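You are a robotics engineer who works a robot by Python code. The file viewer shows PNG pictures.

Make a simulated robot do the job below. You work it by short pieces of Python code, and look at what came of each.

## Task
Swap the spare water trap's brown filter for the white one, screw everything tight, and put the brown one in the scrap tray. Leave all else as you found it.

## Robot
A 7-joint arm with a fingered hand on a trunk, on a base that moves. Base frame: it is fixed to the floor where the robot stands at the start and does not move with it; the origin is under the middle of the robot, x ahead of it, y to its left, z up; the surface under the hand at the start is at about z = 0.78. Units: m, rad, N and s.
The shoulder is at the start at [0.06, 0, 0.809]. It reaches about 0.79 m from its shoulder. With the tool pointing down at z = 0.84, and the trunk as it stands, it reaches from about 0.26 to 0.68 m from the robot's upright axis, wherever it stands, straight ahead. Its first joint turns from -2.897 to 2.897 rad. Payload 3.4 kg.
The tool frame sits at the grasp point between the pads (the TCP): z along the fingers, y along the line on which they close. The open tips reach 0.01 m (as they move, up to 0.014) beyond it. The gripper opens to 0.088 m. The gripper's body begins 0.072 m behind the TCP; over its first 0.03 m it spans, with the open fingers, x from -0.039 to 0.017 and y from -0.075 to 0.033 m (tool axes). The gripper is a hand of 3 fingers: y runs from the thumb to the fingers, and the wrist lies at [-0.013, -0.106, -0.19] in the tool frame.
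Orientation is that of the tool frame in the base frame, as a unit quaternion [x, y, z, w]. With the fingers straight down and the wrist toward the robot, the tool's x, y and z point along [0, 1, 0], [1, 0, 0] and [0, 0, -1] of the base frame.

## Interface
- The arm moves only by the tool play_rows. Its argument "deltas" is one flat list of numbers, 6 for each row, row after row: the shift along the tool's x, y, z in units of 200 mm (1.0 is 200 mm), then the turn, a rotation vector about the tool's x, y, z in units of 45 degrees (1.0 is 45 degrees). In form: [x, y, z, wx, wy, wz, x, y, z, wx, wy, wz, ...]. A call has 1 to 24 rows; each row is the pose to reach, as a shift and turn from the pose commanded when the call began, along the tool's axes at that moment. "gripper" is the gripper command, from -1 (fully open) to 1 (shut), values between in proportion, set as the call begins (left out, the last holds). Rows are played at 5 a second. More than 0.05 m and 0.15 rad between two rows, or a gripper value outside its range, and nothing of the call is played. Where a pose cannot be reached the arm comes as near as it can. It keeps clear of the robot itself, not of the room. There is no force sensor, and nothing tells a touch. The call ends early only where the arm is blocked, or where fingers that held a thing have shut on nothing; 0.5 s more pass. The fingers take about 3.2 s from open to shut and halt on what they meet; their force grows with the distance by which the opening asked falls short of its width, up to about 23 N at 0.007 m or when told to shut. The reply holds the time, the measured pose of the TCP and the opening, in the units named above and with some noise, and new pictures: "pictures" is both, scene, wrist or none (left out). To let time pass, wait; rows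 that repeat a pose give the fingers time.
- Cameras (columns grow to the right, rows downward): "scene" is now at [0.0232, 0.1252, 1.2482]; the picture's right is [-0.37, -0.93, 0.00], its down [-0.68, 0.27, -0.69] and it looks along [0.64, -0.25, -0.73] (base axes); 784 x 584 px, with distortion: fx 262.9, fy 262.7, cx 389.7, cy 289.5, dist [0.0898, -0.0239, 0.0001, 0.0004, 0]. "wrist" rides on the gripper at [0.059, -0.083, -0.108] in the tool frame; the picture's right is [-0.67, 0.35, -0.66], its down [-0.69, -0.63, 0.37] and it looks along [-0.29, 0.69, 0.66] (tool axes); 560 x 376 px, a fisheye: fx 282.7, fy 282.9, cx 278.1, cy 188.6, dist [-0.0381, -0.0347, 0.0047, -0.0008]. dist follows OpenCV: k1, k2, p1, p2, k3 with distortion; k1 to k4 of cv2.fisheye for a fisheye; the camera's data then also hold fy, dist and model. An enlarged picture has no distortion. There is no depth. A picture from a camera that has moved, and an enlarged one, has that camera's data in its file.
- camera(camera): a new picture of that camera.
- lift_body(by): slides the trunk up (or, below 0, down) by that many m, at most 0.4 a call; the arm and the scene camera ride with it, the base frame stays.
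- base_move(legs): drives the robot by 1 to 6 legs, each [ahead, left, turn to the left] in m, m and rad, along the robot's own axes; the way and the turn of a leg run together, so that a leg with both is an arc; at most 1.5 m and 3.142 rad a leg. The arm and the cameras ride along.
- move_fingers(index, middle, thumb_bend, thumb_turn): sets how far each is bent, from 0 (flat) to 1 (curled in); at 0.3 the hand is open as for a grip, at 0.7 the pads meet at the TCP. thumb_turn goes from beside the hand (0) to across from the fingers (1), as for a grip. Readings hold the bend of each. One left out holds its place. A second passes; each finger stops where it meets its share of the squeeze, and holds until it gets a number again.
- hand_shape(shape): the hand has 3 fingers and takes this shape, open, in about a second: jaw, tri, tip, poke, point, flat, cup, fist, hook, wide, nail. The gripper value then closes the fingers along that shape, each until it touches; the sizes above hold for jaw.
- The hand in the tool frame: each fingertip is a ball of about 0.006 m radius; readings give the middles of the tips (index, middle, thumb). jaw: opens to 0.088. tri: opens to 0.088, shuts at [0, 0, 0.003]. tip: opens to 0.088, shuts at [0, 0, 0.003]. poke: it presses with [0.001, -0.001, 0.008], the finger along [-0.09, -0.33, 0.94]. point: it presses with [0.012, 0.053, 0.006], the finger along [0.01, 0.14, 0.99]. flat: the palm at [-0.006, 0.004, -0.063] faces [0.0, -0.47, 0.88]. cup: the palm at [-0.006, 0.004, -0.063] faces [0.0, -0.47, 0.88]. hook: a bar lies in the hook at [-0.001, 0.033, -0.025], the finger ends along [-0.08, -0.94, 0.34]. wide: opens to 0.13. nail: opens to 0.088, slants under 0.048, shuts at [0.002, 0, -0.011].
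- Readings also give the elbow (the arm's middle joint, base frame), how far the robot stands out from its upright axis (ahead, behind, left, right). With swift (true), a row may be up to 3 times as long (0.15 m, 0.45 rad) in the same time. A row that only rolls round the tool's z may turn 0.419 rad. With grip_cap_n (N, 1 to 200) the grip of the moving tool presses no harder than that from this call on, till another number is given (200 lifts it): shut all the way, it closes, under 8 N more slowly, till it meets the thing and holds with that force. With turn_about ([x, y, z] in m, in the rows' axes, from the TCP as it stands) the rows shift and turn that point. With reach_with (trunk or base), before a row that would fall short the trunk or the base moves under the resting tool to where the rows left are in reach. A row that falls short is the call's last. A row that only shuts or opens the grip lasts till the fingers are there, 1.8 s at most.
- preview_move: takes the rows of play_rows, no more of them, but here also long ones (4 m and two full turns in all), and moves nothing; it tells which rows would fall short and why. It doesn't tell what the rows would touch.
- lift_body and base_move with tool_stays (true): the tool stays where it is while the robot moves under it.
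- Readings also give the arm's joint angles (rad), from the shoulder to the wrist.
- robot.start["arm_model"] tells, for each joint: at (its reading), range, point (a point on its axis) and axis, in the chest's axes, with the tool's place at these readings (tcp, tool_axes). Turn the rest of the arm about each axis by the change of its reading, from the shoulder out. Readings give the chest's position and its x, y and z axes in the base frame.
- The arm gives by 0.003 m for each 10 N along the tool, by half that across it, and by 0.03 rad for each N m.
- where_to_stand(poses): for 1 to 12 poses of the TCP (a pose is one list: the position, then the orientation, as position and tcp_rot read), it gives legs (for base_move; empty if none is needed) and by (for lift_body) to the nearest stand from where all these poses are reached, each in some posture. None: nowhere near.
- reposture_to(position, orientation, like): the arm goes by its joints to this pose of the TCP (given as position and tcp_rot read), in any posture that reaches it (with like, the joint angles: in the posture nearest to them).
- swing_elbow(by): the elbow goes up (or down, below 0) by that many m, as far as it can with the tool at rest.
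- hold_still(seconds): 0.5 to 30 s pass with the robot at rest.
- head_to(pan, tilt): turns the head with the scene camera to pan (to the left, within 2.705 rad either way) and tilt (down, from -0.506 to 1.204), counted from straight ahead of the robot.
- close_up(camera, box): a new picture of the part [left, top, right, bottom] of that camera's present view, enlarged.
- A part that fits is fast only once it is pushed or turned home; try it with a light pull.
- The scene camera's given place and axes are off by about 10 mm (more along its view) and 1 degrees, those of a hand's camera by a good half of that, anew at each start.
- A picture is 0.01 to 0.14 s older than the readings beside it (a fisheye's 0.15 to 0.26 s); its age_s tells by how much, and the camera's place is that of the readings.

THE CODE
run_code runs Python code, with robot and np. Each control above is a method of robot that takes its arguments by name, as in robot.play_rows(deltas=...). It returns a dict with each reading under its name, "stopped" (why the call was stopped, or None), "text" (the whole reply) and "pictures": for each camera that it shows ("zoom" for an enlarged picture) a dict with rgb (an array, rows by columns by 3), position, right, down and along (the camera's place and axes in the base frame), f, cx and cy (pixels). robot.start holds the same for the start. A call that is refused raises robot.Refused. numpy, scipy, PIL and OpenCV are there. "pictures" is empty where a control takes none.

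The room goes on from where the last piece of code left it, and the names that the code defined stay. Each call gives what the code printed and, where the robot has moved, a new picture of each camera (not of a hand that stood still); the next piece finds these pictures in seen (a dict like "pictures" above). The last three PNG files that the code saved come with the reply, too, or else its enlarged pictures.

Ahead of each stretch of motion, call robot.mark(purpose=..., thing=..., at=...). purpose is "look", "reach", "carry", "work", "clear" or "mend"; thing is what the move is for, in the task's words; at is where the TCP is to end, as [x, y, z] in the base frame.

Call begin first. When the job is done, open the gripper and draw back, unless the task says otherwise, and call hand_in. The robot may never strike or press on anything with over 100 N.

Request:
begin()

```text
The code runs in /workdir/runs/start0.
clock: 0.0
position: [0.4647, 0.0284, 0.992]
tcp_rot: [0.707, 0.708, 0.001, 0.0]
width: 0.0877
shape: jaw
bend: [0.3, 0.3, 0.3, 0.97]
fingertips: [[0.0049, 0.0492, 0.0019], [-0.0085, 0.0501, 0.0028], [0.0001, -0.0495, 0.0006]]
joint angles: [0.0, -0.103, 0.044, 1.419, -0.024, 1.18, 0.047]
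elbow: [0.0678, 0.0023, 1.0727]
trunk travel left (down, up): [-0.282, 0.308]
robot x, y, heading: [0.0013, -0.0024, -0.0]
stands out: [0.528, 0.245, 0.24, 0.237]
chest position: [-0.0005, 0.0005, 0.8085]
chest axes: [[1.0, 0.0, 0.0005], [0.0, 1.0, -0.0006], [-0.0005, 0.0006, 1.0]]
head pan, tilt: [-0.38, 0.817]
at 0 s; pictures: scene, wrist
```

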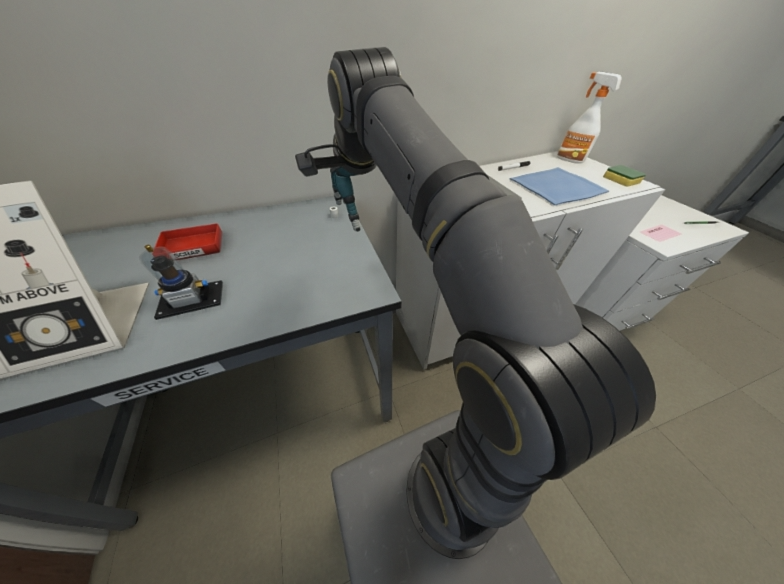

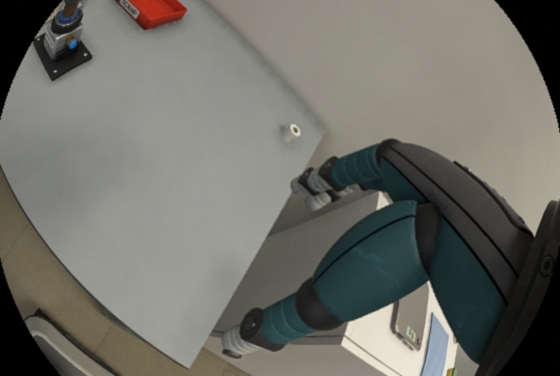

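```python
print(robot.start.keys())
print(robot.start['arm_model'])
from PIL import Image
def save(p,name):
    Image.fromarray(np.asarray(p['rgb']).astype(np.uint8)).save(name)
r=robot.close_up(camera='scene',box=[125,220,255,330]); print(r['text']); save(r['pictures']['zoom'],'a.png')
print({k:v for k,v in r['pictures']['zoom'].items() if k!='rgb'})
r=robot.close_up(camera='scene',box=[0,170,160,390]); save(r['pictures']['zoom'],'b.png')
r=robot.close_up(camera='scene',box=[290,170,390,250]); save(r['pictures']['zoom'],'c.png')
```

```text
dict_keys(['stopped', 'text', 'clock', 'position', 'tcp_rot', 'width', 'shape', 'bend', 'fingertips', 'joint angles', 'elbow', 'trunk travel left (down, up)', 'robot x, y, heading', 'stands out', 'chest position', 'chest axes', 'head pan, tilt', 'pictures', 'arm_model'])
{'at': [0.00017, -0.10315, 0.04398, 1.41913, -0.02443, 1.18037, 0.04677], 'range': [[-2.86234, 2.86234], [-1.46608, 2.05949], [-2.56563, 2.56563], [0.03491, 2.56563], [-2.86234, 2.86234], [-2.00713, 2.00713], [-3.00197, 3.00197]], 'point': [[0.0603, -0.0004, -0.1532], [0.0604, -0.0005, 0.0003], [0.0524, -0.0005, 0.078], [0.0677, 0.0009, 0.2628], [0.1552, 0.0049, 0.321], [0.3595, 0.014, 0.3741], [0.4016, 0.0141, 0.3182]], 'axis': [[-0.0005, 0.0006, -1.0], [0.0003, 1.0, 0.0006], [-0.1025, -0.0005, 0.9947], [-0.0435, 0.999, -0.004], [0.9669, 0.0431, 0.2515], [-0.0373, 0.9989, -0.0276], [0.6014, 0.0004, -0.7989]], 'slides': [False, False, False, False, False, False, False], 'tcp': [0.4653, 0.0268, 0.1843], 'tool_axes': [[0.0, 1.0, 0.0005], [1.0, 0.0, -0.0005], [-0.0005, 0.0005, -1.0]]}
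5.44 times; it has an f, cx and cy of its own
{'position': array([0.0232, 0.1252, 1.2482]), 'right': array([-3.707e-01, -9.288e-01,  3.000e-04]), 'down': array([-0.6764,  0.2697, -0.6853]), 'along': array([ 0.6364, -0.2543, -0.7282]), 'f': 1430.0, 'cx': 1428.1, 'cy': 368.9, 'age_s': 0.032}
at 0 s; pictures: a.png, b.png, c.png
```

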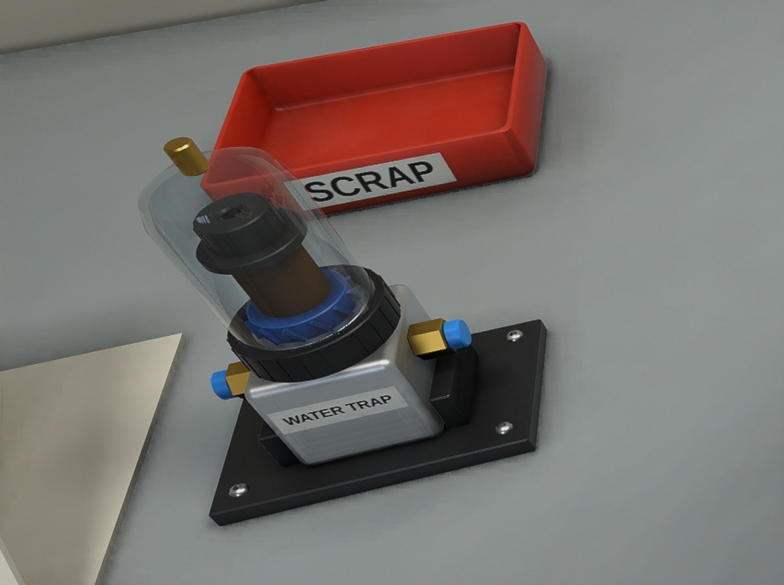

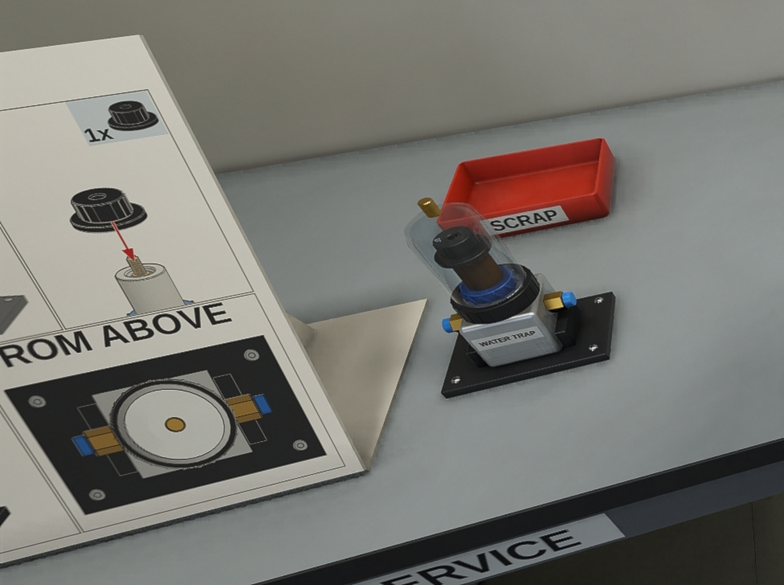

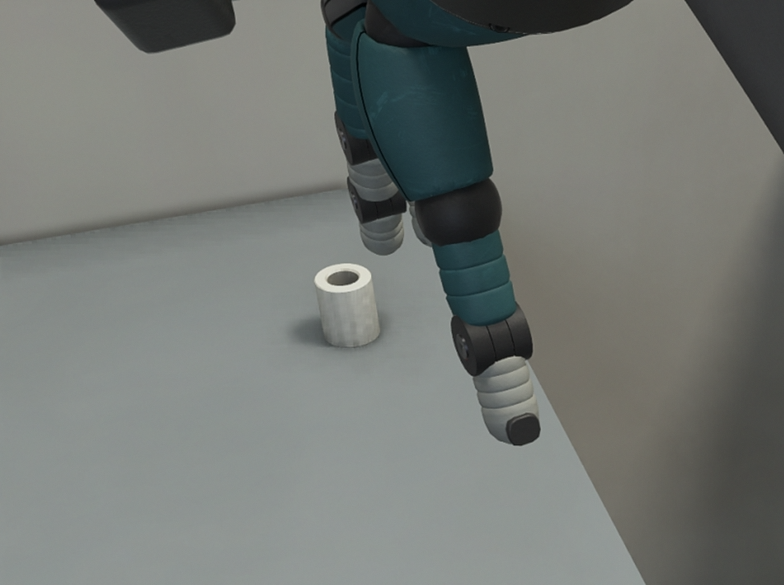

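```python
S0=robot.camera(camera='scene')['pictures']['scene']
W0=robot.camera(camera='wrist')['pictures']['wrist']
Z0a=robot.close_up(camera='scene',box=[125,220,255,330])['pictures']['zoom']
Z0c=robot.close_up(camera='scene',box=[290,170,390,250])['pictures']['zoom']
print({k:v for k,v in S0.items() if k!='rgb'})
print({k:v for k,v in W0.items() if k!='rgb'})
robot.mark(purpose='look',thing='instruction board and water trap',at=[0.4647,0.0284,0.992])
r=robot.head_to(pan=0.55,tilt=0.65); print(r['text'])
S1=r['pictures']['scene']
print({k:v for k,v in S1.items() if k!='rgb'})
```

```text
{'position': array([0.0232, 0.1252, 1.2482]), 'right': array([-3.707e-01, -9.288e-01,  3.000e-04]), 'down': array([-0.6764,  0.2697, -0.6853]), 'along': array([ 0.6364, -0.2543, -0.7282]), 'f': 262.9, 'cx': 389.7, 'cy': 289.5, 'fy': 262.7, 'dist': array([ 0.0898, -0.0239,  0.0001,  0.0004,  0.    ]), 'model': 'radial', 'age_s': 0.032}
{'position': array([0.3811, 0.0853, 1.1017]), 'right': array([ 0.3473, -0.6699,  0.6562]), 'down': array([-0.6308, -0.6846, -0.365 ]), 'along': array([ 0.6939, -0.2872, -0.6604]), 'f': 282.7, 'cx': 278.1, 'cy': 188.6, 'fy': 282.9, 'dist': array([-0.0381, -0.0347,  0.0047, -0.0008]), 'model': 'fisheye', 'age_s': 0.174}
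clock: 1.6
position: [0.4651, 0.0286, 0.9919]
tcp_rot: [0.707, 0.708, 0.001, 0.001]
width: 0.0879
shape: jaw
bend: [0.3, 0.3, 0.3, 0.97]
fingertips: [[0.0049, 0.0492, 0.0019], [-0.0085, 0.0501, 0.0028], [0.0001, -0.0495, 0.0006]]
joint angles: [0.0, -0.103, 0.045, 1.419, -0.026, 1.18, 0.047]
elbow: [0.0678, 0.0023, 1.0727]
trunk travel left (down, up): [-0.282, 0.308]
robot x, y, heading: [0.0013, -0.0024, -0.0]
stands out: [0.529, 0.245, 0.273, 0.237]
chest position: [-0.0005, 0.0005, 0.8085]
chest axes: [[1.0, 0.0, 0.0005], [0.0, 1.0, -0.0006], [-0.0005, 0.0006, 1.0]]
head pan, tilt: [0.548, 0.648]
{'position': array([0.0238, 0.2103, 1.2641]), 'right': array([ 5.217e-01, -8.531e-01,  8.000e-04]), 'down': array([-0.5145, -0.3154, -0.7974]), 'along': array([ 0.6805,  0.4156, -0.6035]), 'f': 262.9, 'cx': 389.7, 'cy': 289.5, 'fy': 262.7, 'dist': array([ 0.0898, -0.0239,  0.0001,  0.0004,  0.    ]), 'model': 'radial', 'age_s': 0.02}
at 2 s; pictures: scene, wrist, 007_zoom.png, 008_zoom.png
```

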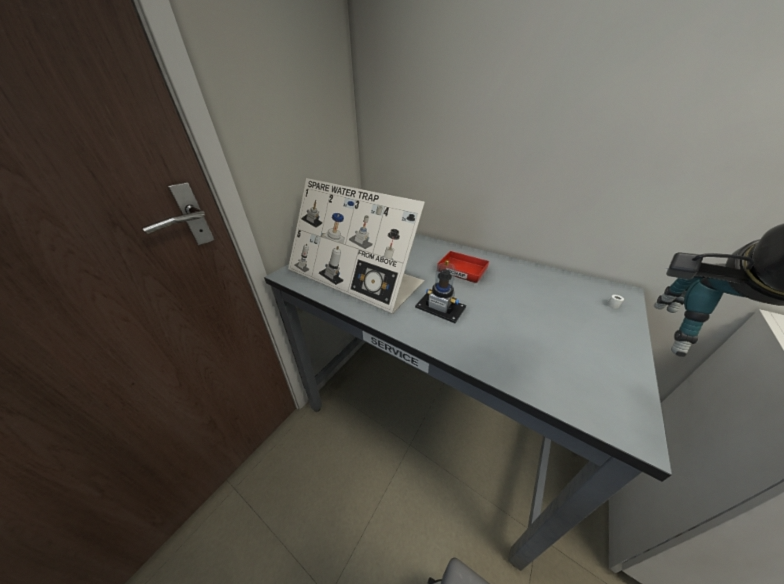

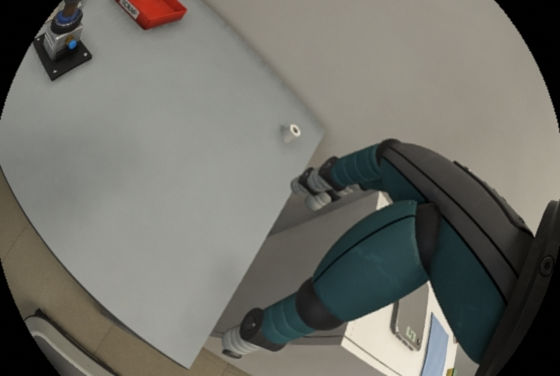

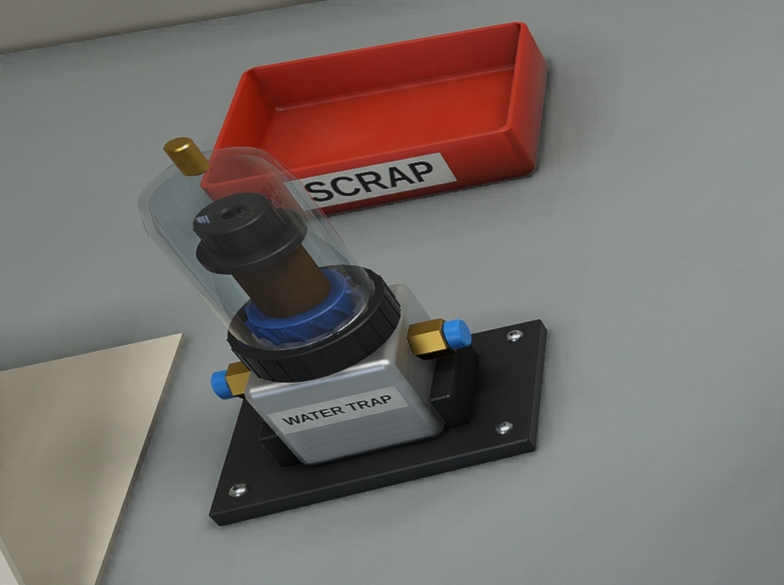

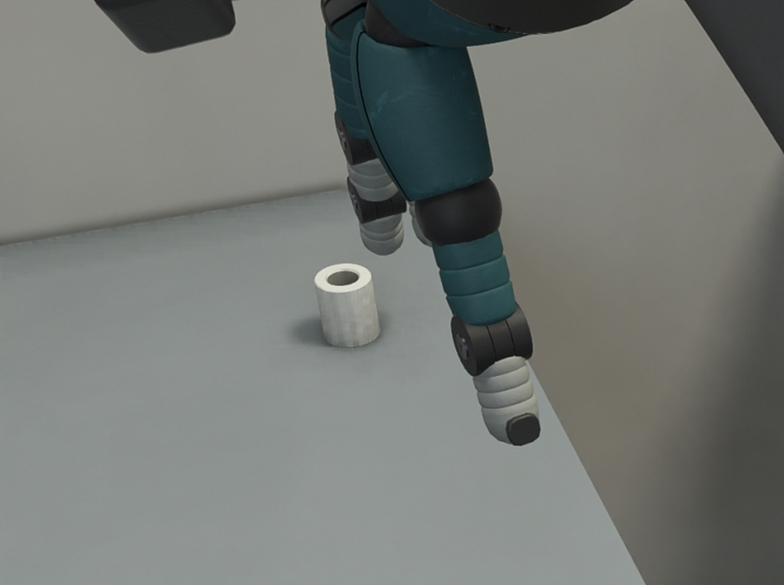

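```python
def zoom(cam,box,name=None):
    p=robot.close_up(camera=cam,box=[float(b) for b in box])['pictures']['zoom']
    if name: save(p,name)
    return p
zoom('scene',[280,170,435,315],'a.png')
zoom('scene',[295,175,425,265],'b.png')
Z1a=zoom('scene',[385,235,515,332],'c.png')
Z1c=zoom('scene',[550,250,680,347])
```

```text
at 2 s; pictures: a.png, b.png, c.png
```

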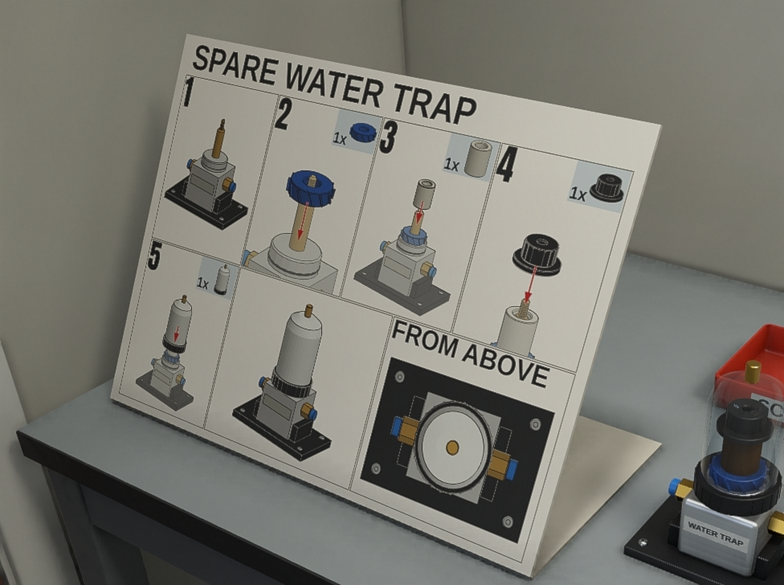

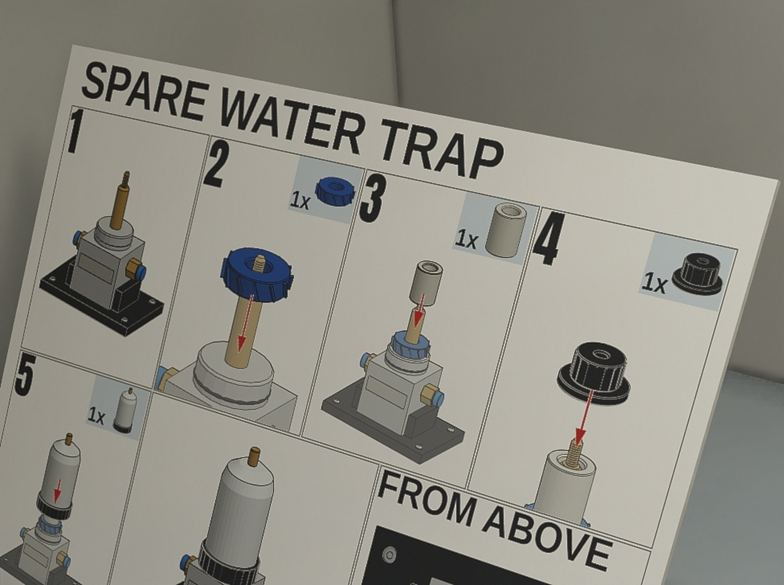

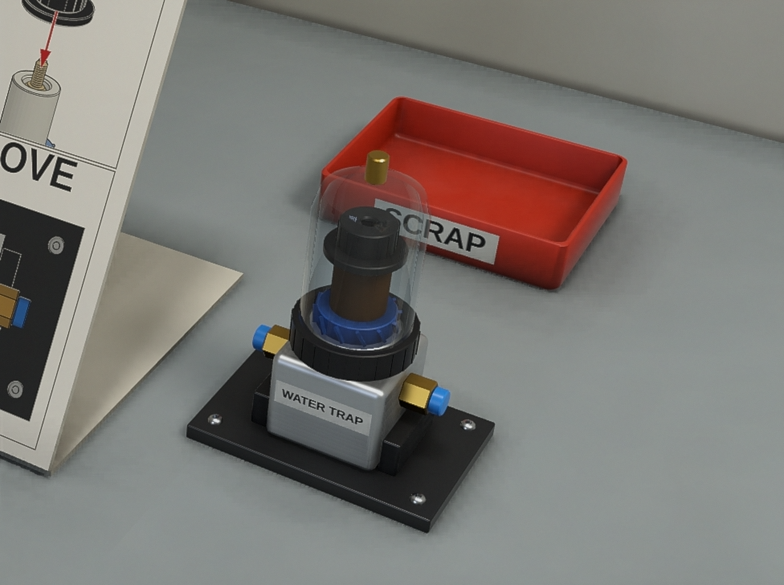

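```python
import cv2
from scipy.spatial.transform import Rotation as Rot
def ray(p,u,v):
    if 'dist' in p and p.get('dist') is not None:
        K=np.array([[p['f'],0,p['cx']],[0,p.get('fy',p['f']),p['cy']],[0,0,1.]])
        pt=np.array([[[u,v]]],float)
        if p['model']=='fisheye':
            x,y=cv2.fisheye.undistortPoints(pt,K,np.array(p['dist'],float))[0,0]
        else:
            x,y=cv2.undistortPointsIter(pt,K,np.array(p['dist'],float),None,None,(3,100,1e-9))[0,0]
    else:
        x=(u-p['cx'])/p['f']; y=(v-p['cy'])/p.get('fy',p['f'])
    d=x*np.array(p['right'])+y*np.array(p['down'])+np.array(p['along'])
    return np.array(p['position'],float), d/np.linalg.norm(d)
def proj(p,X):
    X=np.atleast_2d(X)-np.array(p['position'])
    c=np.stack([X@np.array(p['right']),X@np.array(p['down']),X@np.array(p['along'])],1)
    K=np.array([[p['f'],0,p['cx']],[0,p.get('fy',p['f']),p['cy']],[0,0,1.]])
    if 'dist' in p and p.get('dist') is not None:
        if p['model']=='fisheye':
            return cv2.fisheye.projectPoints(c[None],np.zeros(3),np.zeros(3),K,np.array(p['dist'],float))[0][0]
        return cv2.projectPoints(c,np.zeros(3),np.zeros(3),K,np.array(p['dist'],float))[0][:,0]
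    return (c[:,:2]/c[:,2:])*[K[0,0],K[1,1]]+[p['cx'],p['cy']]
def onz(p,u,v,z):
    o,d=ray(p,u,v); return o+d*(z-o[2])/d[2]
def tri(obs):
    A=np.zeros((3,3));b=np.zeros(3);rs=[]
    for p,u,v in obs:
        o,d=ray(p,u,v);M=np.eye(3)-np.outer(d,d);A+=M;b+=M@o;rs.append((o,M))
    X=np.linalg.solve(A,b)
    return X,[round(float(np.linalg.norm(M@(X-o))),4) for o,M in rs]
np.set_printoptions(precision=4,suppress=True,linewidth=150)
print('drain top',tri([(Z0a,179,146),(Z1a,378,156)]))
print('screw FR',tri([(Z0a,504,428),(Z1a,418,498),(W0,55,71)]))
print('screw BR',tri([(Z0a,515,336),(Z1a,468,425),(W0,85,55)]))
print('screw FL',tri([(Z0a,238,490),(Z1a,215,420)]))
print('white top',tri([(Z0c,343,277),(S1,618,297),(W0,295,130)]))
print('white top',tri([(Z0c,343,277),(S1,618,297)]))
print('table corner',tri([(S0,401,302),(S1,671,473),(W0,191,368)]))
print('table corner back',tri([(S1,644,288),(W0,326,131)]))
for n,(u,v) in dict(a=(265,278),b=(671,473),c=(644,288)).items(): print(n,onz(S1,u,v,0.78))
ZW0a=zoom('wrist',[20,0,130,90],'a.png')
ZW0c=zoom('wrist',[245,100,345,170],'b.png')
print({k:v for k,v in ZW0a.items() if k!='rgb'})
save(Z1c,'c.png')
```

```text
drain top (array([0.5267, 0.3679, 0.9562]), [0.0015, 0.0015])
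screw FR (array([0.5546, 0.3414, 0.7781]), [0.0071, 0.0067, 0.0034])
screw BR (array([0.6176, 0.3399, 0.7757]), [0.0075, 0.0068, 0.0038])
screw FL (array([0.4834, 0.4053, 0.8421]), [0.0013, 0.0013])
white top (array([ 0.818 , -0.0035,  0.8114]), [0.0125, 0.0018, 0.0109])
white top (array([0.7345, 0.0171, 0.8537]), [0.0052, 0.0052])
table corner (array([ 0.394 , -0.0597,  0.7796]), [0.0118, 0.0044, 0.0076])
table corner back (array([ 1.4357, -0.2274,  0.539 ]), [0.0037, 0.0037])
a [0.4144 0.9129 0.78  ]
b [ 0.398  -0.0638  0.78  ]
c [ 0.962  -0.0823  0.78  ]
{'position': array([0.3815, 0.0856, 1.1015]), 'right': array([ 0.347 , -0.6695,  0.6568]), 'down': array([-0.6306, -0.6849, -0.3649]), 'along': array([ 0.6942, -0.2876, -0.6599]), 'f': 323.8, 'cx': 694.1, 'cy': 694.1, 'age_s': 0.162}
at 2 s; pictures: a.png, b.png, c.png
```

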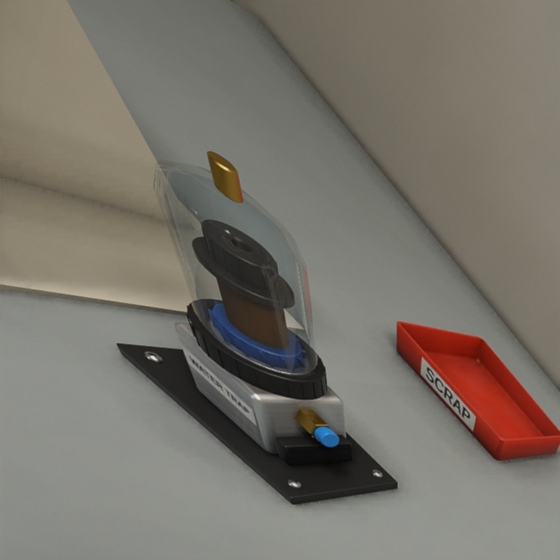

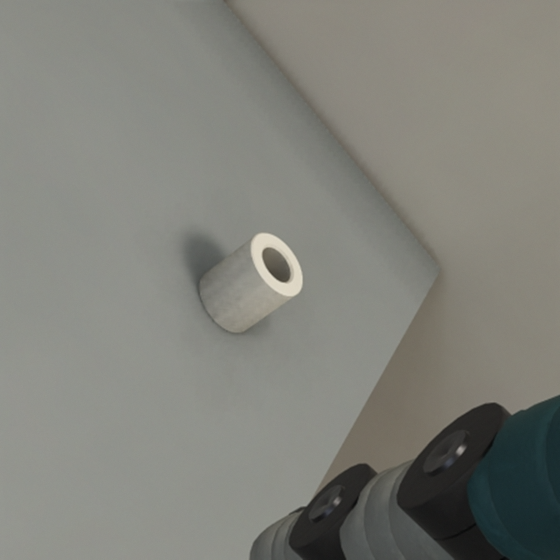

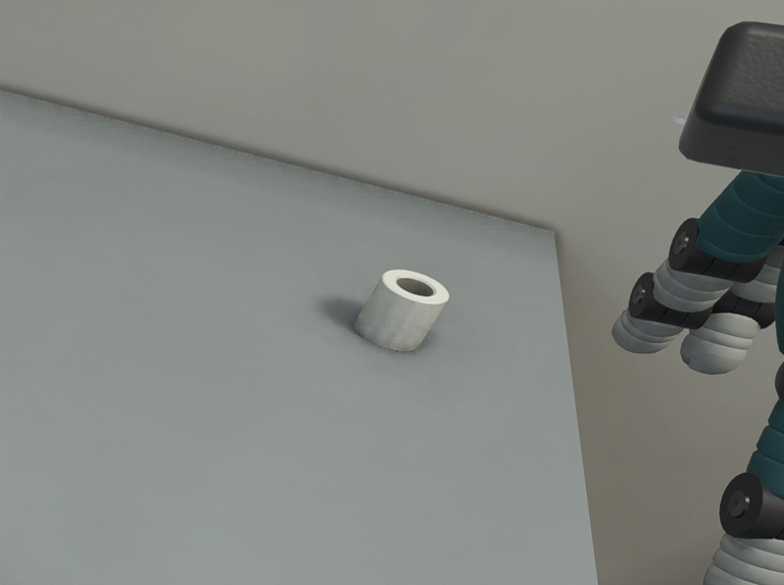

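```python
AM=robot.start['arm_model']
q0=np.array(AM['at']);PT=np.array(AM['point']);AX=np.array(AM['axis']);AX/=np.linalg.norm(AX,axis=1)[:,None];RG=np.array(AM['range'])
T0p=np.array(AM['tcp']);T0R=np.array(AM['tool_axes']).T
def fk(q,full=False):
    R=np.eye(3);t=np.zeros(3);ps=[];axs=[]
    for i in range(7):
        ps.append(R@PT[i]+t);axs.append(R@AX[i])
        Ri=Rot.from_rotvec(AX[i]*(q[i]-q0[i])).as_matrix()
        t=R@(PT[i]-Ri@PT[i])+t;R=R@Ri
    p=R@T0p+t;Rt=R@T0R
    return (p,Rt,np.array(ps),np.array(axs)) if full else (p,Rt)
def ik(p,R,q,it=60):
    q=np.array(q,float);mid=RG.mean(1);half=(RG[:,1]-RG[:,0])/2
    for k in range(it):
        pc,Rc,ps,axs=fk(q,True)
        e=np.r_[p-pc,0.3*Rot.from_matrix(R@Rc.T).as_rotvec()]
        if np.linalg.norm(e)<2e-4 and k>1: break
        J=np.r_[np.cross(axs,pc-ps).T,0.3*axs.T]
        Jp=J.T@np.linalg.inv(J@J.T+1e-4*np.eye(6))
        g=-((q-mid)/half)**5*0.05; g[2]-=0.02*q[2]
        dq=Jp@e+(np.eye(7)-Jp@J)@g*(k<10)
        dq*=min(1,0.3/np.abs(dq).max())
        q=np.clip(q+dq,RG[:,0],RG[:,1])
    return q,np.linalg.norm(e)
RD=np.array([[0,1,0],[1,0,0],[0,0,-1.]]).T
def Ryaw(deg): return Rot.from_euler('z',deg,degrees=True).as_matrix()@RD
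print('board bottom right',onz(S1,391,313,0.78),'foot back',onz(S1,423,280,0.78))
print('board top right',tri([(S0,31,181),(S1,425,202)]))
for z in (0.98,1.0,1.02,1.04): print(onz(S1,425,202,z),onz(S0,31,181,z))
print('tray',[onz(Z1a,u,v,0.805) for u,v in [(398,98),(627,158),(563,245),(322,172)]])
print('leg foot',onz(S1,515,570,0),onz(S0,386,421,0))
print('base corner',tri([(S0,333,470),(S1,450,558)]))
for bx,by,lift in [(0.16,0.25,0.1),(0.16,0.25,0.2),(0.16,0.25,0.28),(0.19,0.25,0.2),(0.19,0.25,0.28)]:
    ch=np.array([bx,by,0.8085+lift]);print('stand',bx,by,lift)
    for z in (0.90,1.02):
        q=q0.copy();out=[]
        for a in range(0,271,15):
            q,e=ik(np.array([0.585,0.385,z])-ch,Ryaw(a),q)
            if e<1e-3: out.append(a)
            if a in(0,90,180) and z==0.9: print('  ',a,q.round(2),round(e,4))
        print(' z',z,out)
    for nm,P in dict(filt=[0.82,0,0.80],tray=[0.77,0.38,0.83]).items():
        print(' ',nm,[a for a in range(-90,121,15) if ik(np.array(P)-ch,Ryaw(a),q0,150)[1]<1e-3])
```

```text
board bottom right [0.4809 0.4852 0.78  ] foot back [0.6683 0.4791 0.78  ]
board top right (array([0.5707, 0.4522, 1.0609]), [0.0005, 0.0005])
[0.7904 0.5491 0.98  ] [0.8052 0.5925 0.98  ]
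[0.7364 0.5252 1.    ] [0.7469 0.5576 1.    ]
[0.6825 0.5014 1.02  ] [0.6886 0.5228 1.02  ]
[0.6285 0.4775 1.04  ] [0.6303 0.4879 1.04  ]
tray [array([0.8469, 0.4608, 0.805 ]), array([0.8487, 0.3268, 0.805 ]), array([0.7443, 0.3317, 0.805 ]), array([0.7459, 0.4659, 0.805 ])]
leg foot [ 0.3861 -0.04    0.    ] [ 0.3864 -0.0027 -0.    ]
base corner (array([0.149 , 0.1807, 0.6897]), [0.0003, 0.0003])
stand 0.16 0.25 0.1
   0 [-0.04 -0.2   0.37  2.13 -0.3   0.62  0.61] 0.0
   90 [-0.33  0.16 -0.28  1.76  0.72  1.28 -1.75] 0.0001
   180 [-0.24  0.63  0.12  1.08  0.16  2.01 -2.76] 0.0119
 z 0.9 [0, 15, 30, 45, 60, 75, 90, 105, 120, 135, 150, 165]
 z 1.02 [0, 15, 30, 45, 60, 75, 90, 105, 120]
  filt [-60, -45, -30, -15, 0]
  tray [-75, -60, -45, -30, -15, 0, 15, 30, 45, 60, 75, 90]
stand 0.16 0.25 0.2
   0 [ 0.14 -0.02  0.58  2.31 -0.81  0.35  1.14] 0.0
   90 [ 0.09  0.3   0.19  1.91  0.72  1.   -1.9 ] 0.0
   180 [-0.08  0.73  0.34  1.28  0.02  1.76 -2.73] 0.0
 z 0.9 [0, 15, 30, 45, 60, 75, 90, 105, 120, 135, 150, 165, 180, 195, 210, 225]
 z 1.02 [0, 15, 30, 45, 60, 75, 90, 105, 120, 135, 150]
  filt [-60, -45, -30, -15, 0]
  tray [-75, -60, -45, -30, -15, 0, 15, 30, 45, 60, 75, 90]
stand 0.16 0.25 0.28
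   0 [ 0.08  0.26  0.54  2.35 -1.73  0.38  2.02] 0.0001
   90 [ 0.62  0.65  0.82  1.95 -2.84 -0.68  1.41] 0.0001
   180 [-0.42  0.85 -0.17  1.33 -2.86 -1.61  0.18] 0.0
 z 0.9 [0, 15, 30, 45, 60, 75, 90, 105, 120, 135, 150, 165, 180, 195, 210, 225, 240, 255, 270]
 z 1.02 [0, 15, 30, 45, 60, 75, 90, 105, 120, 135, 150, 165, 180, 195, 210]
  filt [-60, -45, -30, -15, 0]
  tray [-75, -60, -45, -30, -15, 0, 15, 30, 45, 60, 75, 90]
stand 0.19 0.25 0.2
   0 [ 0.25 -0.15  0.72  2.41 -0.64  0.32  1.05] 0.0
   90 [-0.58  0.23 -0.53  2.05  0.9   1.07 -2.04] 0.0001
   180 [-0.49  0.61 -0.23  1.46  0.29  1.72 -2.93] 0.0001
 z 0.9 [0, 15, 30, 45, 60, 75, 90, 105, 120, 135, 150, 165, 180, 195, 210, 225]
 z 1.02 [0, 15, 30, 45, 60, 75, 90, 105, 120, 135, 150, 165]
  filt [-90, -75, -60, -45, -30, -15, 0, 15]
  tray [-90, -75, -60, -45, -30, -15, 0, 15, 30, 45, 60, 75, 90, 105]
stand 0.19 0.25 0.28
   0 [ 0.66  0.38  1.18  2.46 -1.8   0.59  2.03] 0.0
   90 [ 0.65  0.55  0.81  2.09 -2.71 -0.65  1.3 ] 0.0
   180 [-0.45  0.75 -0.17  1.51 -2.86 -1.53  0.18] 0.0
 z 0.9 [0, 15, 30, 45, 60, 75, 90, 105, 120, 135, 150, 165, 180, 195, 210, 225, 240, 255, 270]
 z 1.02 [0, 15, 30, 45, 60, 75, 90, 105, 120, 135, 150, 165, 180, 195, 210, 225]
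  filt [-75, -60, -45, -30, -15, 0, 15]
  tray [-90, -75, -60, -45, -30, -15, 0, 15, 30, 45, 60, 75, 90, 105]
at 2 s; pictures: none, as the robot has not moved
```

```python
for z in (0.5,0.55,0.6,0.65):
    print(z,'mount',proj(S0,[0.06,0,z]),'deck',onz(S0,333,470,z),onz(S0,460,412,z),onz(S1,450,558,z),onz(S0,560,583,z),onz(S0,346,583,z))
zl=zoom('scene',[420,420,700,584],'a.png')
Image.fromarray(S0['rgb']).crop((280,280,680,584)).resize((1200,912),Image.LANCZOS).save('b.png')
```

```text
0.5 mount [[436.6819 497.3744]] deck [0.1914 0.1996 0.5   ] [ 0.1896 -0.1438  0.5   ] [0.1907 0.1709 0.5   ] [-0.1253 -0.1518  0.5   ] [0.0171 0.2142 0.5   ]
0.55 mount [[439.6777 493.9353]] deck [0.1801 0.1946 0.55  ] [ 0.1784 -0.1258  0.55  ] [0.1798 0.1735 0.55  ] [-0.1154 -0.1333  0.55  ] [0.0175 0.2083 0.55  ]
0.6 mount [[443.0826 490.0333]] deck [0.1689 0.1896 0.6   ] [ 0.1673 -0.1078  0.6   ] [0.1688 0.1761 0.6   ] [-0.1055 -0.1148  0.6   ] [0.0179 0.2023 0.6   ]
0.65 mount [[446.9873 485.5683]] deck [0.1577 0.1847 0.65  ] [ 0.1562 -0.0898  0.65  ] [0.1579 0.1786 0.65  ] [-0.0956 -0.0963  0.65  ] [0.0183 0.1964 0.65  ]
at 2 s; pictures: a.png, b.png
```

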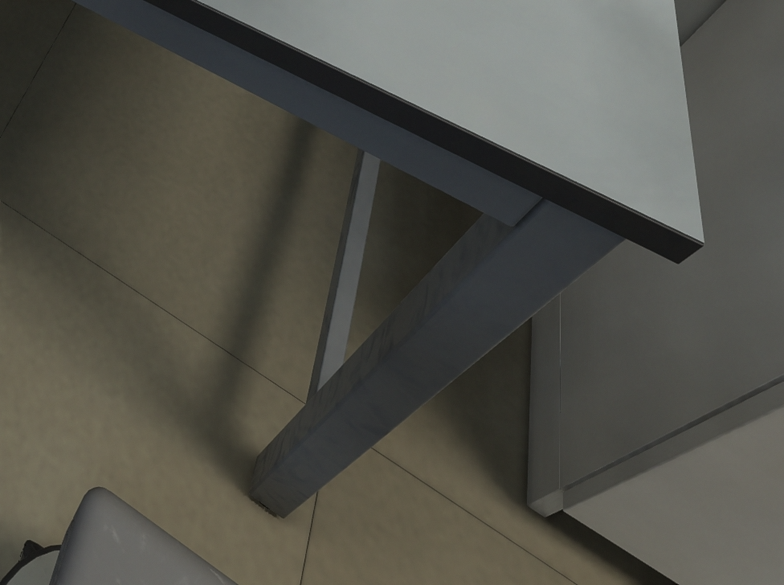

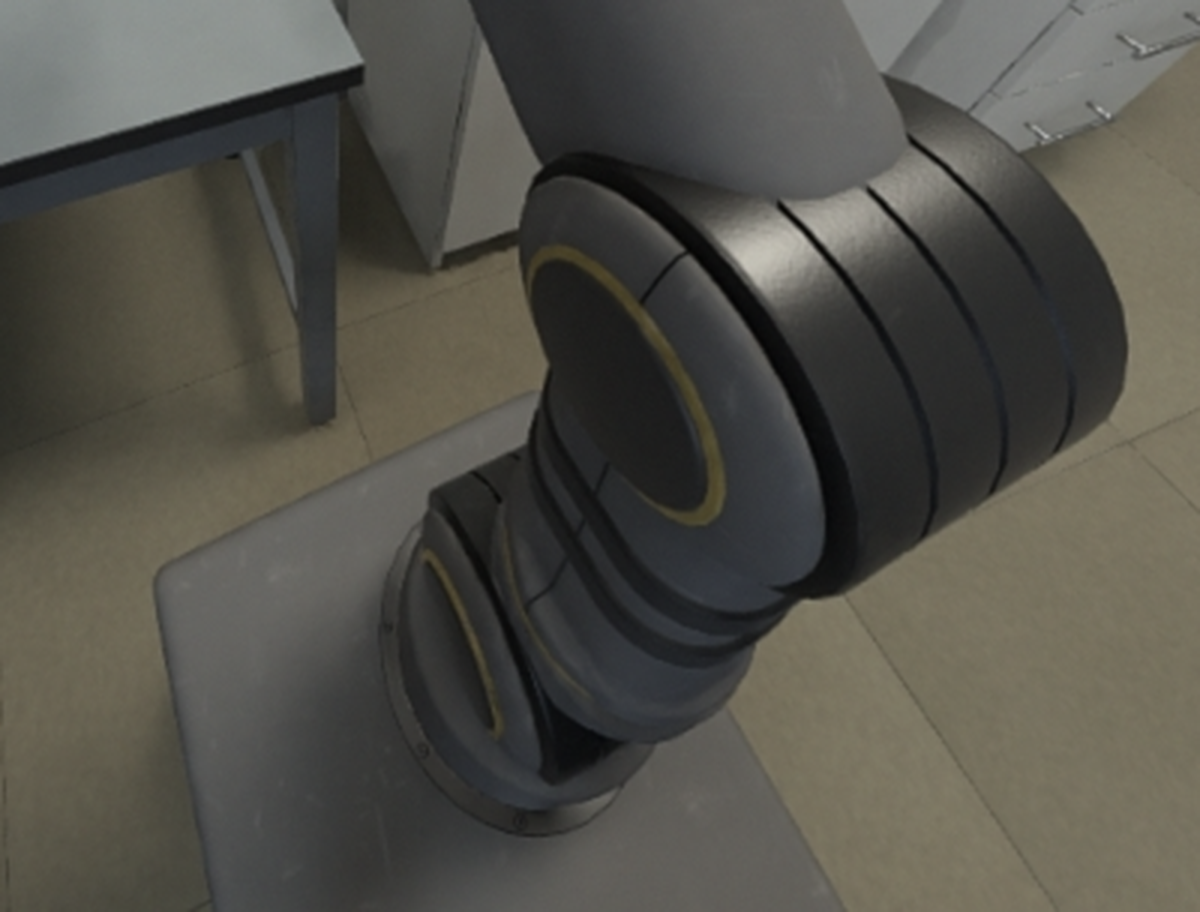

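```python
print(onz(Z1c,388,333,0.78),onz(Z0c,352,333,0.78),onz(ZW0c,226,302,0.78))
print(tri([(Z1c,415,287),(Z0c,343,277),(ZW0c,277,265)]))
print('drain',tri([(Z0a,179,146),(Z1a,378,156),(ZW0a,222,163)]))
print('nut top',tri([(Z0a,233,213),(Z1a,369,222),(ZW0a,236,241)]))
print('screwFR',tri([(Z0a,504,428),(Z1a,418,498),(ZW0a,294,484)]))
print('screwBR',tri([(Z0a,515,336),(Z1a,468,425),(ZW0a,378,473)]))
print('screwFL',tri([(Z0a,238,490),(Z1a,215,420),(ZW0a,153,356)]))
for u,v in [(0,570),(25,552),(60,546)]: print([onz(zl,u,v,z) for z in (0.15,0.25,0.35)])
def pose(P,a): return list(map(float,P))+list(map(float,Rot.from_matrix(Ryaw(a)).as_quat()))
print(robot.where_to_stand(poses=[pose([0.585,0.385,0.9],0),pose([0.585,0.385,0.9],170),pose([0.585,0.385,1.02],90),pose([0.83,0,0.8],-20),pose([0.8,0.39,0.84],30)])['text'])
```

```text
[ 0.8237 -0.008   0.78  ] [0.8063 0.0062 0.78  ] [ 0.8414 -0.0155  0.78  ]
(array([ 0.819 , -0.0042,  0.8103]), [0.0018, 0.0125, 0.0121])
drain (array([0.5837, 0.39  , 0.9256]), [0.006, 0.0052, 0.0057])
nut top (array([0.5823, 0.3893, 0.8941]), [0.0058, 0.0055, 0.0057])
screwFR (array([0.5544, 0.3413, 0.7782]), [0.0071, 0.0067, 0.0033])
screwBR (array([0.6191, 0.3405, 0.7753]), [0.0075, 0.0073, 0.005])
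screwFL (array([0.557 , 0.4429, 0.7791]), [0.0069, 0.0074, 0.005])
[array([0.1696, 0.2018, 0.15  ]), array([0.1565, 0.2026, 0.25  ]), array([0.1434, 0.2033, 0.35  ])]
[array([0.1932, 0.1864, 0.15  ]), array([0.178 , 0.1886, 0.25  ]), array([0.1628, 0.1907, 0.35  ])]
[array([0.2149, 0.1589, 0.15  ]), array([0.1978, 0.1635, 0.25  ]), array([0.1806, 0.1681, 0.35  ])]
legs: [[0.3, 0.225, 0.0], [0.0, 0.0, 0.262]]
by: 0.0
at 2 s; pictures: scene, wrist
```

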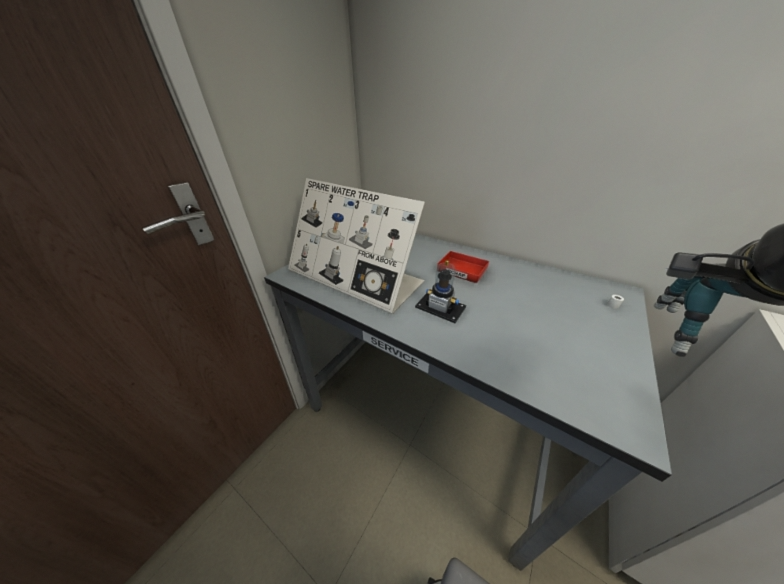

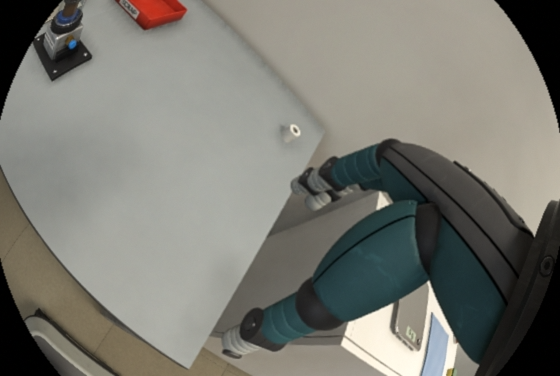

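```python
robot.mark(purpose='reach',thing="water trap's bowl",at=[0.645,0.278,1.172])
r=robot.lift_body(by=0.18); print(r['stopped'],r['position'])
r=robot.base_move(legs=[[0.18,0.25,0.0]]); print(r['text'])
S2=r['pictures']['scene']
```

```text
None [0.4638, 0.0291, 1.1722]
clock: 7.0
position: [0.6395, 0.2744, 1.1728]
tcp_rot: [0.707, 0.708, 0.001, 0.001]
width: 0.0879
shape: jaw
bend: [0.3, 0.3, 0.3, 0.97]
fingertips: [[0.0049, 0.0492, 0.0019], [-0.0085, 0.0501, 0.0028], [0.0001, -0.0495, 0.0006]]
joint angles: [-0.012, -0.103, 0.033, 1.417, -0.026, 1.182, 0.049]
elbow: [0.2405, 0.2491, 1.2486]
trunk travel left (down, up): [-0.461, 0.129]
robot x, y, heading: [0.1773, 0.2442, 0.002]
stands out: [0.528, 0.277, 0.276, 0.276]
chest position: [0.1759, 0.2472, 0.9881]
chest axes: [[1.0, -0.0008, 0.0005], [0.0008, 1.0, -0.0005], [-0.0005, 0.0005, 1.0]]
head pan, tilt: [0.55, 0.648]
at 7 s; pictures: scene, wrist
```

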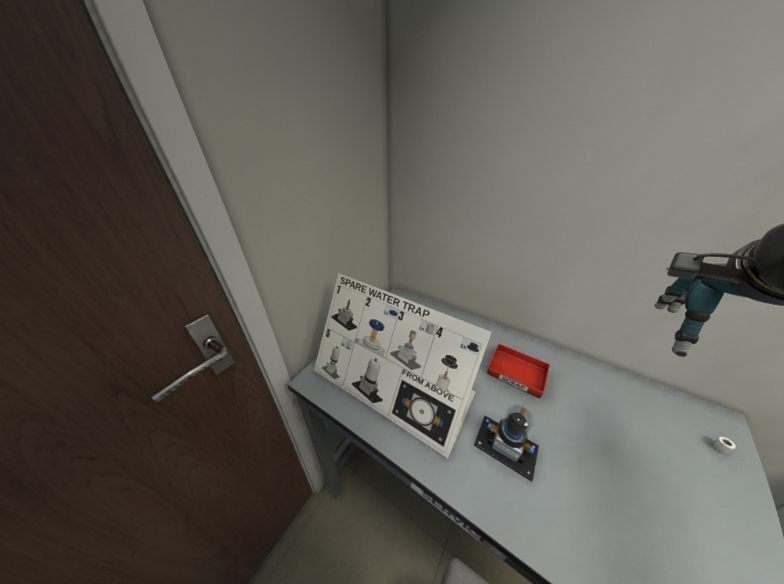

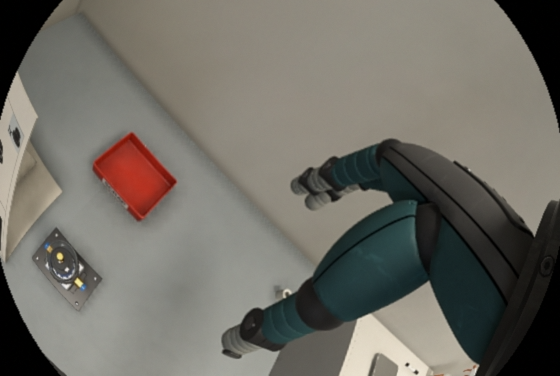

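```python
def state(n=1):
    ps=[];qs=[]
    for i in range(n):
        r=robot.camera(camera='wrist')
        if 'position' not in r: print(r.keys()); return r
        ps.append(r['position']);qs.append(r['tcp_rot'])
    return np.mean(ps,0),Rot.from_quat(qs).mean().as_matrix(),r
r=robot.camera(camera='wrist');print(r.keys());print(r['text'])
for i in range(3):
    print({k:v for k,v in robot.camera(camera='wrist')['pictures']['wrist'].items() if k in('position','along')})
W2=seen['wrist']
Z2a=zoom('scene',[455,385,575,485],'a.png')
ZW2a=zoom('wrist',[25,222,110,315],'b.png')
Z2c=zoom('scene',[665,400,783,488],'c.png')
Z2t=zoom('scene',[460,325,580,415]);ZW2t=zoom('wrist',[85,125,185,228])
```

```text
dict_keys(['stopped', 'text', 'taken', 'pictures'])
taken
{'position': array([0.5579, 0.3316, 1.281 ]), 'along': array([ 0.6959, -0.2865, -0.6585])}
{'position': array([0.5579, 0.3316, 1.281 ]), 'along': array([ 0.6959, -0.2865, -0.6585])}
{'position': array([0.5579, 0.3316, 1.281 ]), 'along': array([ 0.6959, -0.2865, -0.6585])}
at 7 s; pictures: a.png, b.png, c.png
```

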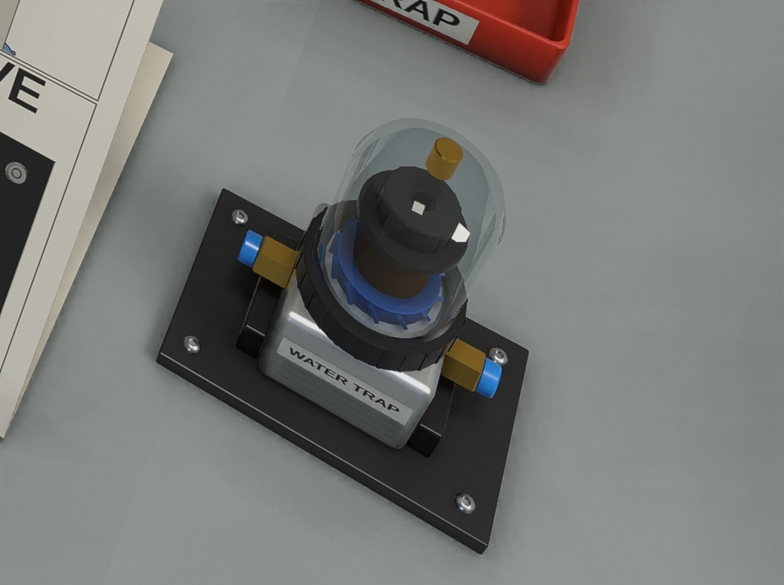

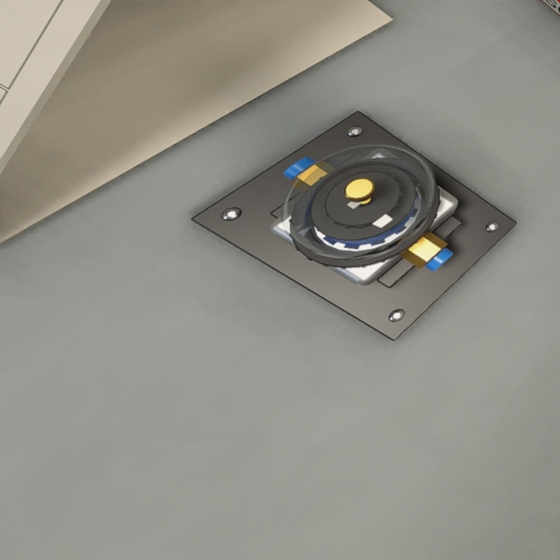

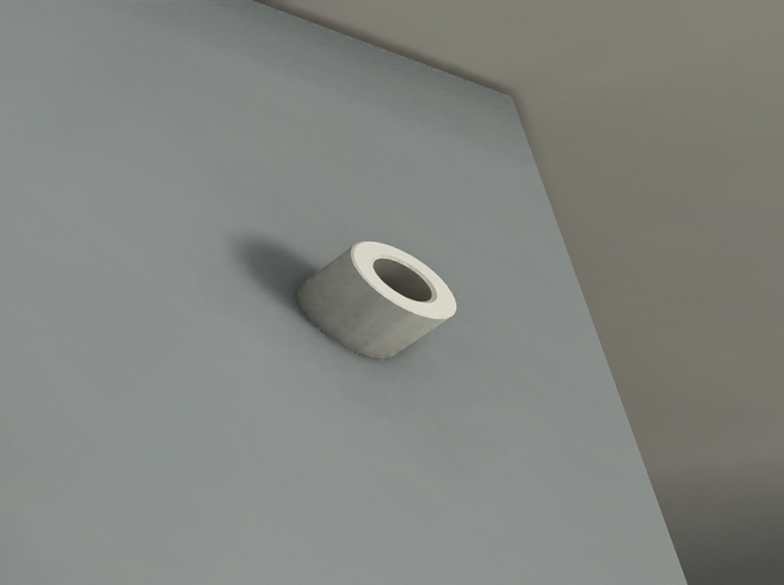

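```python
from scipy.optimize import least_squares
OBS=[] # (cam, posekey, pic, name, u, v)
def add(cam,key,p,**k):
    for n,(u,v) in k.items(): OBS.append((cam,key,p,n,u,v))
add('s','s0',Z0a,FR=(504,428),BR=(515,336),FL=(238,490),drain=(179,146),nut=(233,213),cFL=(210,514),cFR=(531,441),cBR=(541,320))
add('s','s1',Z1a,FR=(418,498),BR=(468,425),FL=(215,420),drain=(378,156),nut=(369,222),cFL=(187,424),cFR=(428,520),cBR=(495,423))
add('w','w0',ZW0a,FR=(294,484),BR=(378,473),FL=(153,356),drain=(221,162),nut=(236,241),cFL=(117,344),cBR=(397,483))
add('s','s2',Z2a,FL=(191,344),FR=(465,503),BR=(499,355),BL=(239,217),drain=(446,151),cFL=(157,356),cFR=(486,546),cBR=(529,350),cBL=(223,189))
add('w','w2',ZW2a,FL=(231,214),FR=(397,315),BR=(492,227),BL=(355,131),drain=(359,189),cFL=(191,219),cFR=(395,340),cBR=(517,221),cBL=(358,111))
add('s','s1',Z1c,white=(415,287),tc=(554,231));add('s','s0',Z0c,white=(343,277));add('w','w0',ZW0c,white=(277,265),tc=(440,269));add('s','s2',Z2c,white=(404,279),tc=(512,96))
def camR(p): 
    M=np.array([p['right'],p['down'],p['along']]).T
    U,_,V=np.linalg.svd(M); return U@V
def corr(p,c,n=None):
    R=camR(p);q=dict(p);pos=np.array(p['position'])+R@c[:3];R=R@Rot.from_rotvec(c[3:]).as_matrix()
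    if n is not None: pos=pos+n[:3];R=Rot.from_rotvec(n[3:]).as_matrix()@R
    q['position']=pos;q['right'],q['down'],q['along']=R.T;return q
KNOWN=[] # (cam,pic,X,u,v,sigma_m)
def bundle(verbose=True):
    global CAL,PTS,NOISE
    names=sorted({o[3] for o in OBS});keys=sorted({o[1] for o in OBS})
    names=[n for n in names if sum(o[3]==n for o in OBS)>1]
    ob=[o for o in OBS if o[3] in names]
    X0=[tri([(o[2],o[4],o[5]) for o in ob if o[3]==n])[0] for n in names]
    x0=np.r_[np.zeros(12+6*len(keys)),np.ravel(X0)]
    Rs=np.array([camR(o[2]) for o in ob]);Ps=np.array([o[2]['position'] for o in ob])
    dc=np.array([camR(o[2]).T@ray(corr(o[2],np.zeros(6)),o[4],o[5])[1] for o in ob])
    ci=np.array([0 if o[0]=='s' else 1 for o in ob]);ki=np.array([keys.index(o[1]) for o in ob]);ni=np.array([names.index(o[3]) for o in ob])
    sg=np.array([max(1.2/o[2]['f']*d[2],0.0007) for o,d in zip(ob,dc)])
    def res(x):
        C=x[:12].reshape(2,6);N=x[12:12+6*len(keys)].reshape(-1,6);X=x[12+6*len(keys):].reshape(-1,3)
        Rc=Rot.from_rotvec(C[:,3:]).as_matrix();Rn=Rot.from_rotvec(N[:,3:]).as_matrix()
        pos=Ps+np.einsum('nij,nj->ni',Rs,C[ci,:3])+N[ki,:3]
        d=np.einsum('nij,nj->ni',Rn[ki]@Rs@Rc[ci],dc)
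        v=X[ni]-pos;v/=np.linalg.norm(v,axis=1)[:,None]
        out=[((v-d)/sg[:,None]).ravel(),C[0]/[.007,.007,.012,.015,.015,.015],C[1]/[.004,.004,.007,.009,.009,.009],(N/[.0006,.0006,.0006,.0012,.0012,.0012]).ravel()]
        for cam,p,Xk,u,v_,s in KNOWN:
            o,dd=ray(corr(p,C[0 if cam=='s' else 1]),u,v_);w=Xk-o;out.append((w-dd*(w@dd))/s)
        return np.concatenate(out)
    s=least_squares(res,x0,loss='soft_l1',f_scale=2,x_scale=0.001)
    x=s.x;CAL={'s':x[:6],'w':x[6:12]};NOISE=dict(zip(keys,x[12:12+6*len(keys)].reshape(-1,6)));PTS=dict(zip(names,x[12+6*len(keys):].reshape(-1,3)))
    sd=np.sqrt(np.diag(np.linalg.inv(s.jac.T@s.jac)))
    if verbose:
        print('cost',s.cost,'n',len(ob));print(CAL,'\n sd',sd[:12])
        for i,n in enumerate(names): print(n,PTS[n],sd[12+6*len(keys)+3*i:][:3])
        e=np.linalg.norm(s.fun[:3*len(ob)].reshape(-1,3),axis=1)
        print([(ob[i][1],ob[i][3],round(e[i],1)) for i in np.argsort(-e)[:5]])
bundle()
R2=dict(position=[0.6395,0.2744,1.1728],tcp_rot=[0.707,0.708,0.001,0.001],fingertips=robot.start['fingertips'])
def tips(r): return np.array(r['position'])+np.array(r['fingertips'])@Rot.from_quat(r['tcp_rot']).as_matrix().T
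def draw_tips(p,cam,r,name):
    im=np.ascontiguousarray(p['rgb']).copy()
    for pp,col in((p,(255,0,0)),(corr(p,CAL[cam]),(0,255,0))):
        for X in tips(r):
            d=X-pp['position'];d/=np.linalg.norm(d);a=np.cross(d,[0,0,1]);a/=np.linalg.norm(a);b=np.cross(d,a)
            t=np.linspace(0,6.283,40)[:,None]
            cv2.polylines(im,[proj(pp,X+0.006*(np.cos(t)*a+np.sin(t)*b)).round().astype(np.int32)],True,col,1)
    Image.fromarray(im).save(name)
ZWf=zoom('wrist',[275,150,355,225]);draw_tips(ZWf,'w',R2,'a.png')
ZWt=zoom('wrist',[205,300,285,375]);draw_tips(ZWt,'w',R2,'b.png')
Z2f=zoom('scene',[620,270,750,368]);draw_tips(Z2f,'s',R2,'c.png')
```

```text
cost 14.01479805368852 n 48
{'s': array([ 0.0009, -0.0006,  0.0008,  0.0183,  0.0059,  0.0119]), 'w': array([-0.0004, -0.0044,  0.0038, -0.0054, -0.0061,  0.0048])} 
 sd [0.0021 0.0034 0.0033 0.0027 0.0032 0.002  0.0033 0.0028 0.0036 0.0036 0.004  0.0032]
BL [0.6193 0.4312 0.7937] [0.0029 0.0025 0.005 ]
BR [0.6149 0.3312 0.7935] [0.0028 0.0025 0.0047]
FL [0.5592 0.434  0.7933] [0.0027 0.0024 0.0046]
FR [0.5549 0.3339 0.7933] [0.0026 0.0023 0.0046]
cBL [0.629  0.4401 0.7922] [0.0029 0.0025 0.005 ]
cBR [0.6245 0.3213 0.7914] [0.0028 0.0025 0.0047]
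cFL [0.55   0.4438 0.7922] [0.0027 0.0024 0.0046]
cFR [0.5454 0.3249 0.7911] [0.0026 0.0023 0.0046]
drain [0.5864 0.3828 0.9349] [0.0026 0.0024 0.0045]
nut [0.5842 0.3815 0.9047] [0.0029 0.0024 0.0046]
tc [ 0.965  -0.0845  0.7861] [0.0055 0.0037 0.0056]
white [ 0.8291 -0.01    0.8131] [0.0042 0.0031 0.0052]
[('s2', 'cFL', np.float64(2.0)), ('s1', 'cFR', np.float64(1.6)), ('s0', 'cFR', np.float64(1.2)), ('w2', 'cBR', np.float64(1.1)), ('s2', 'BR', np.float64(1.1))]
at 7 s; pictures: a.png, b.png, c.png
```

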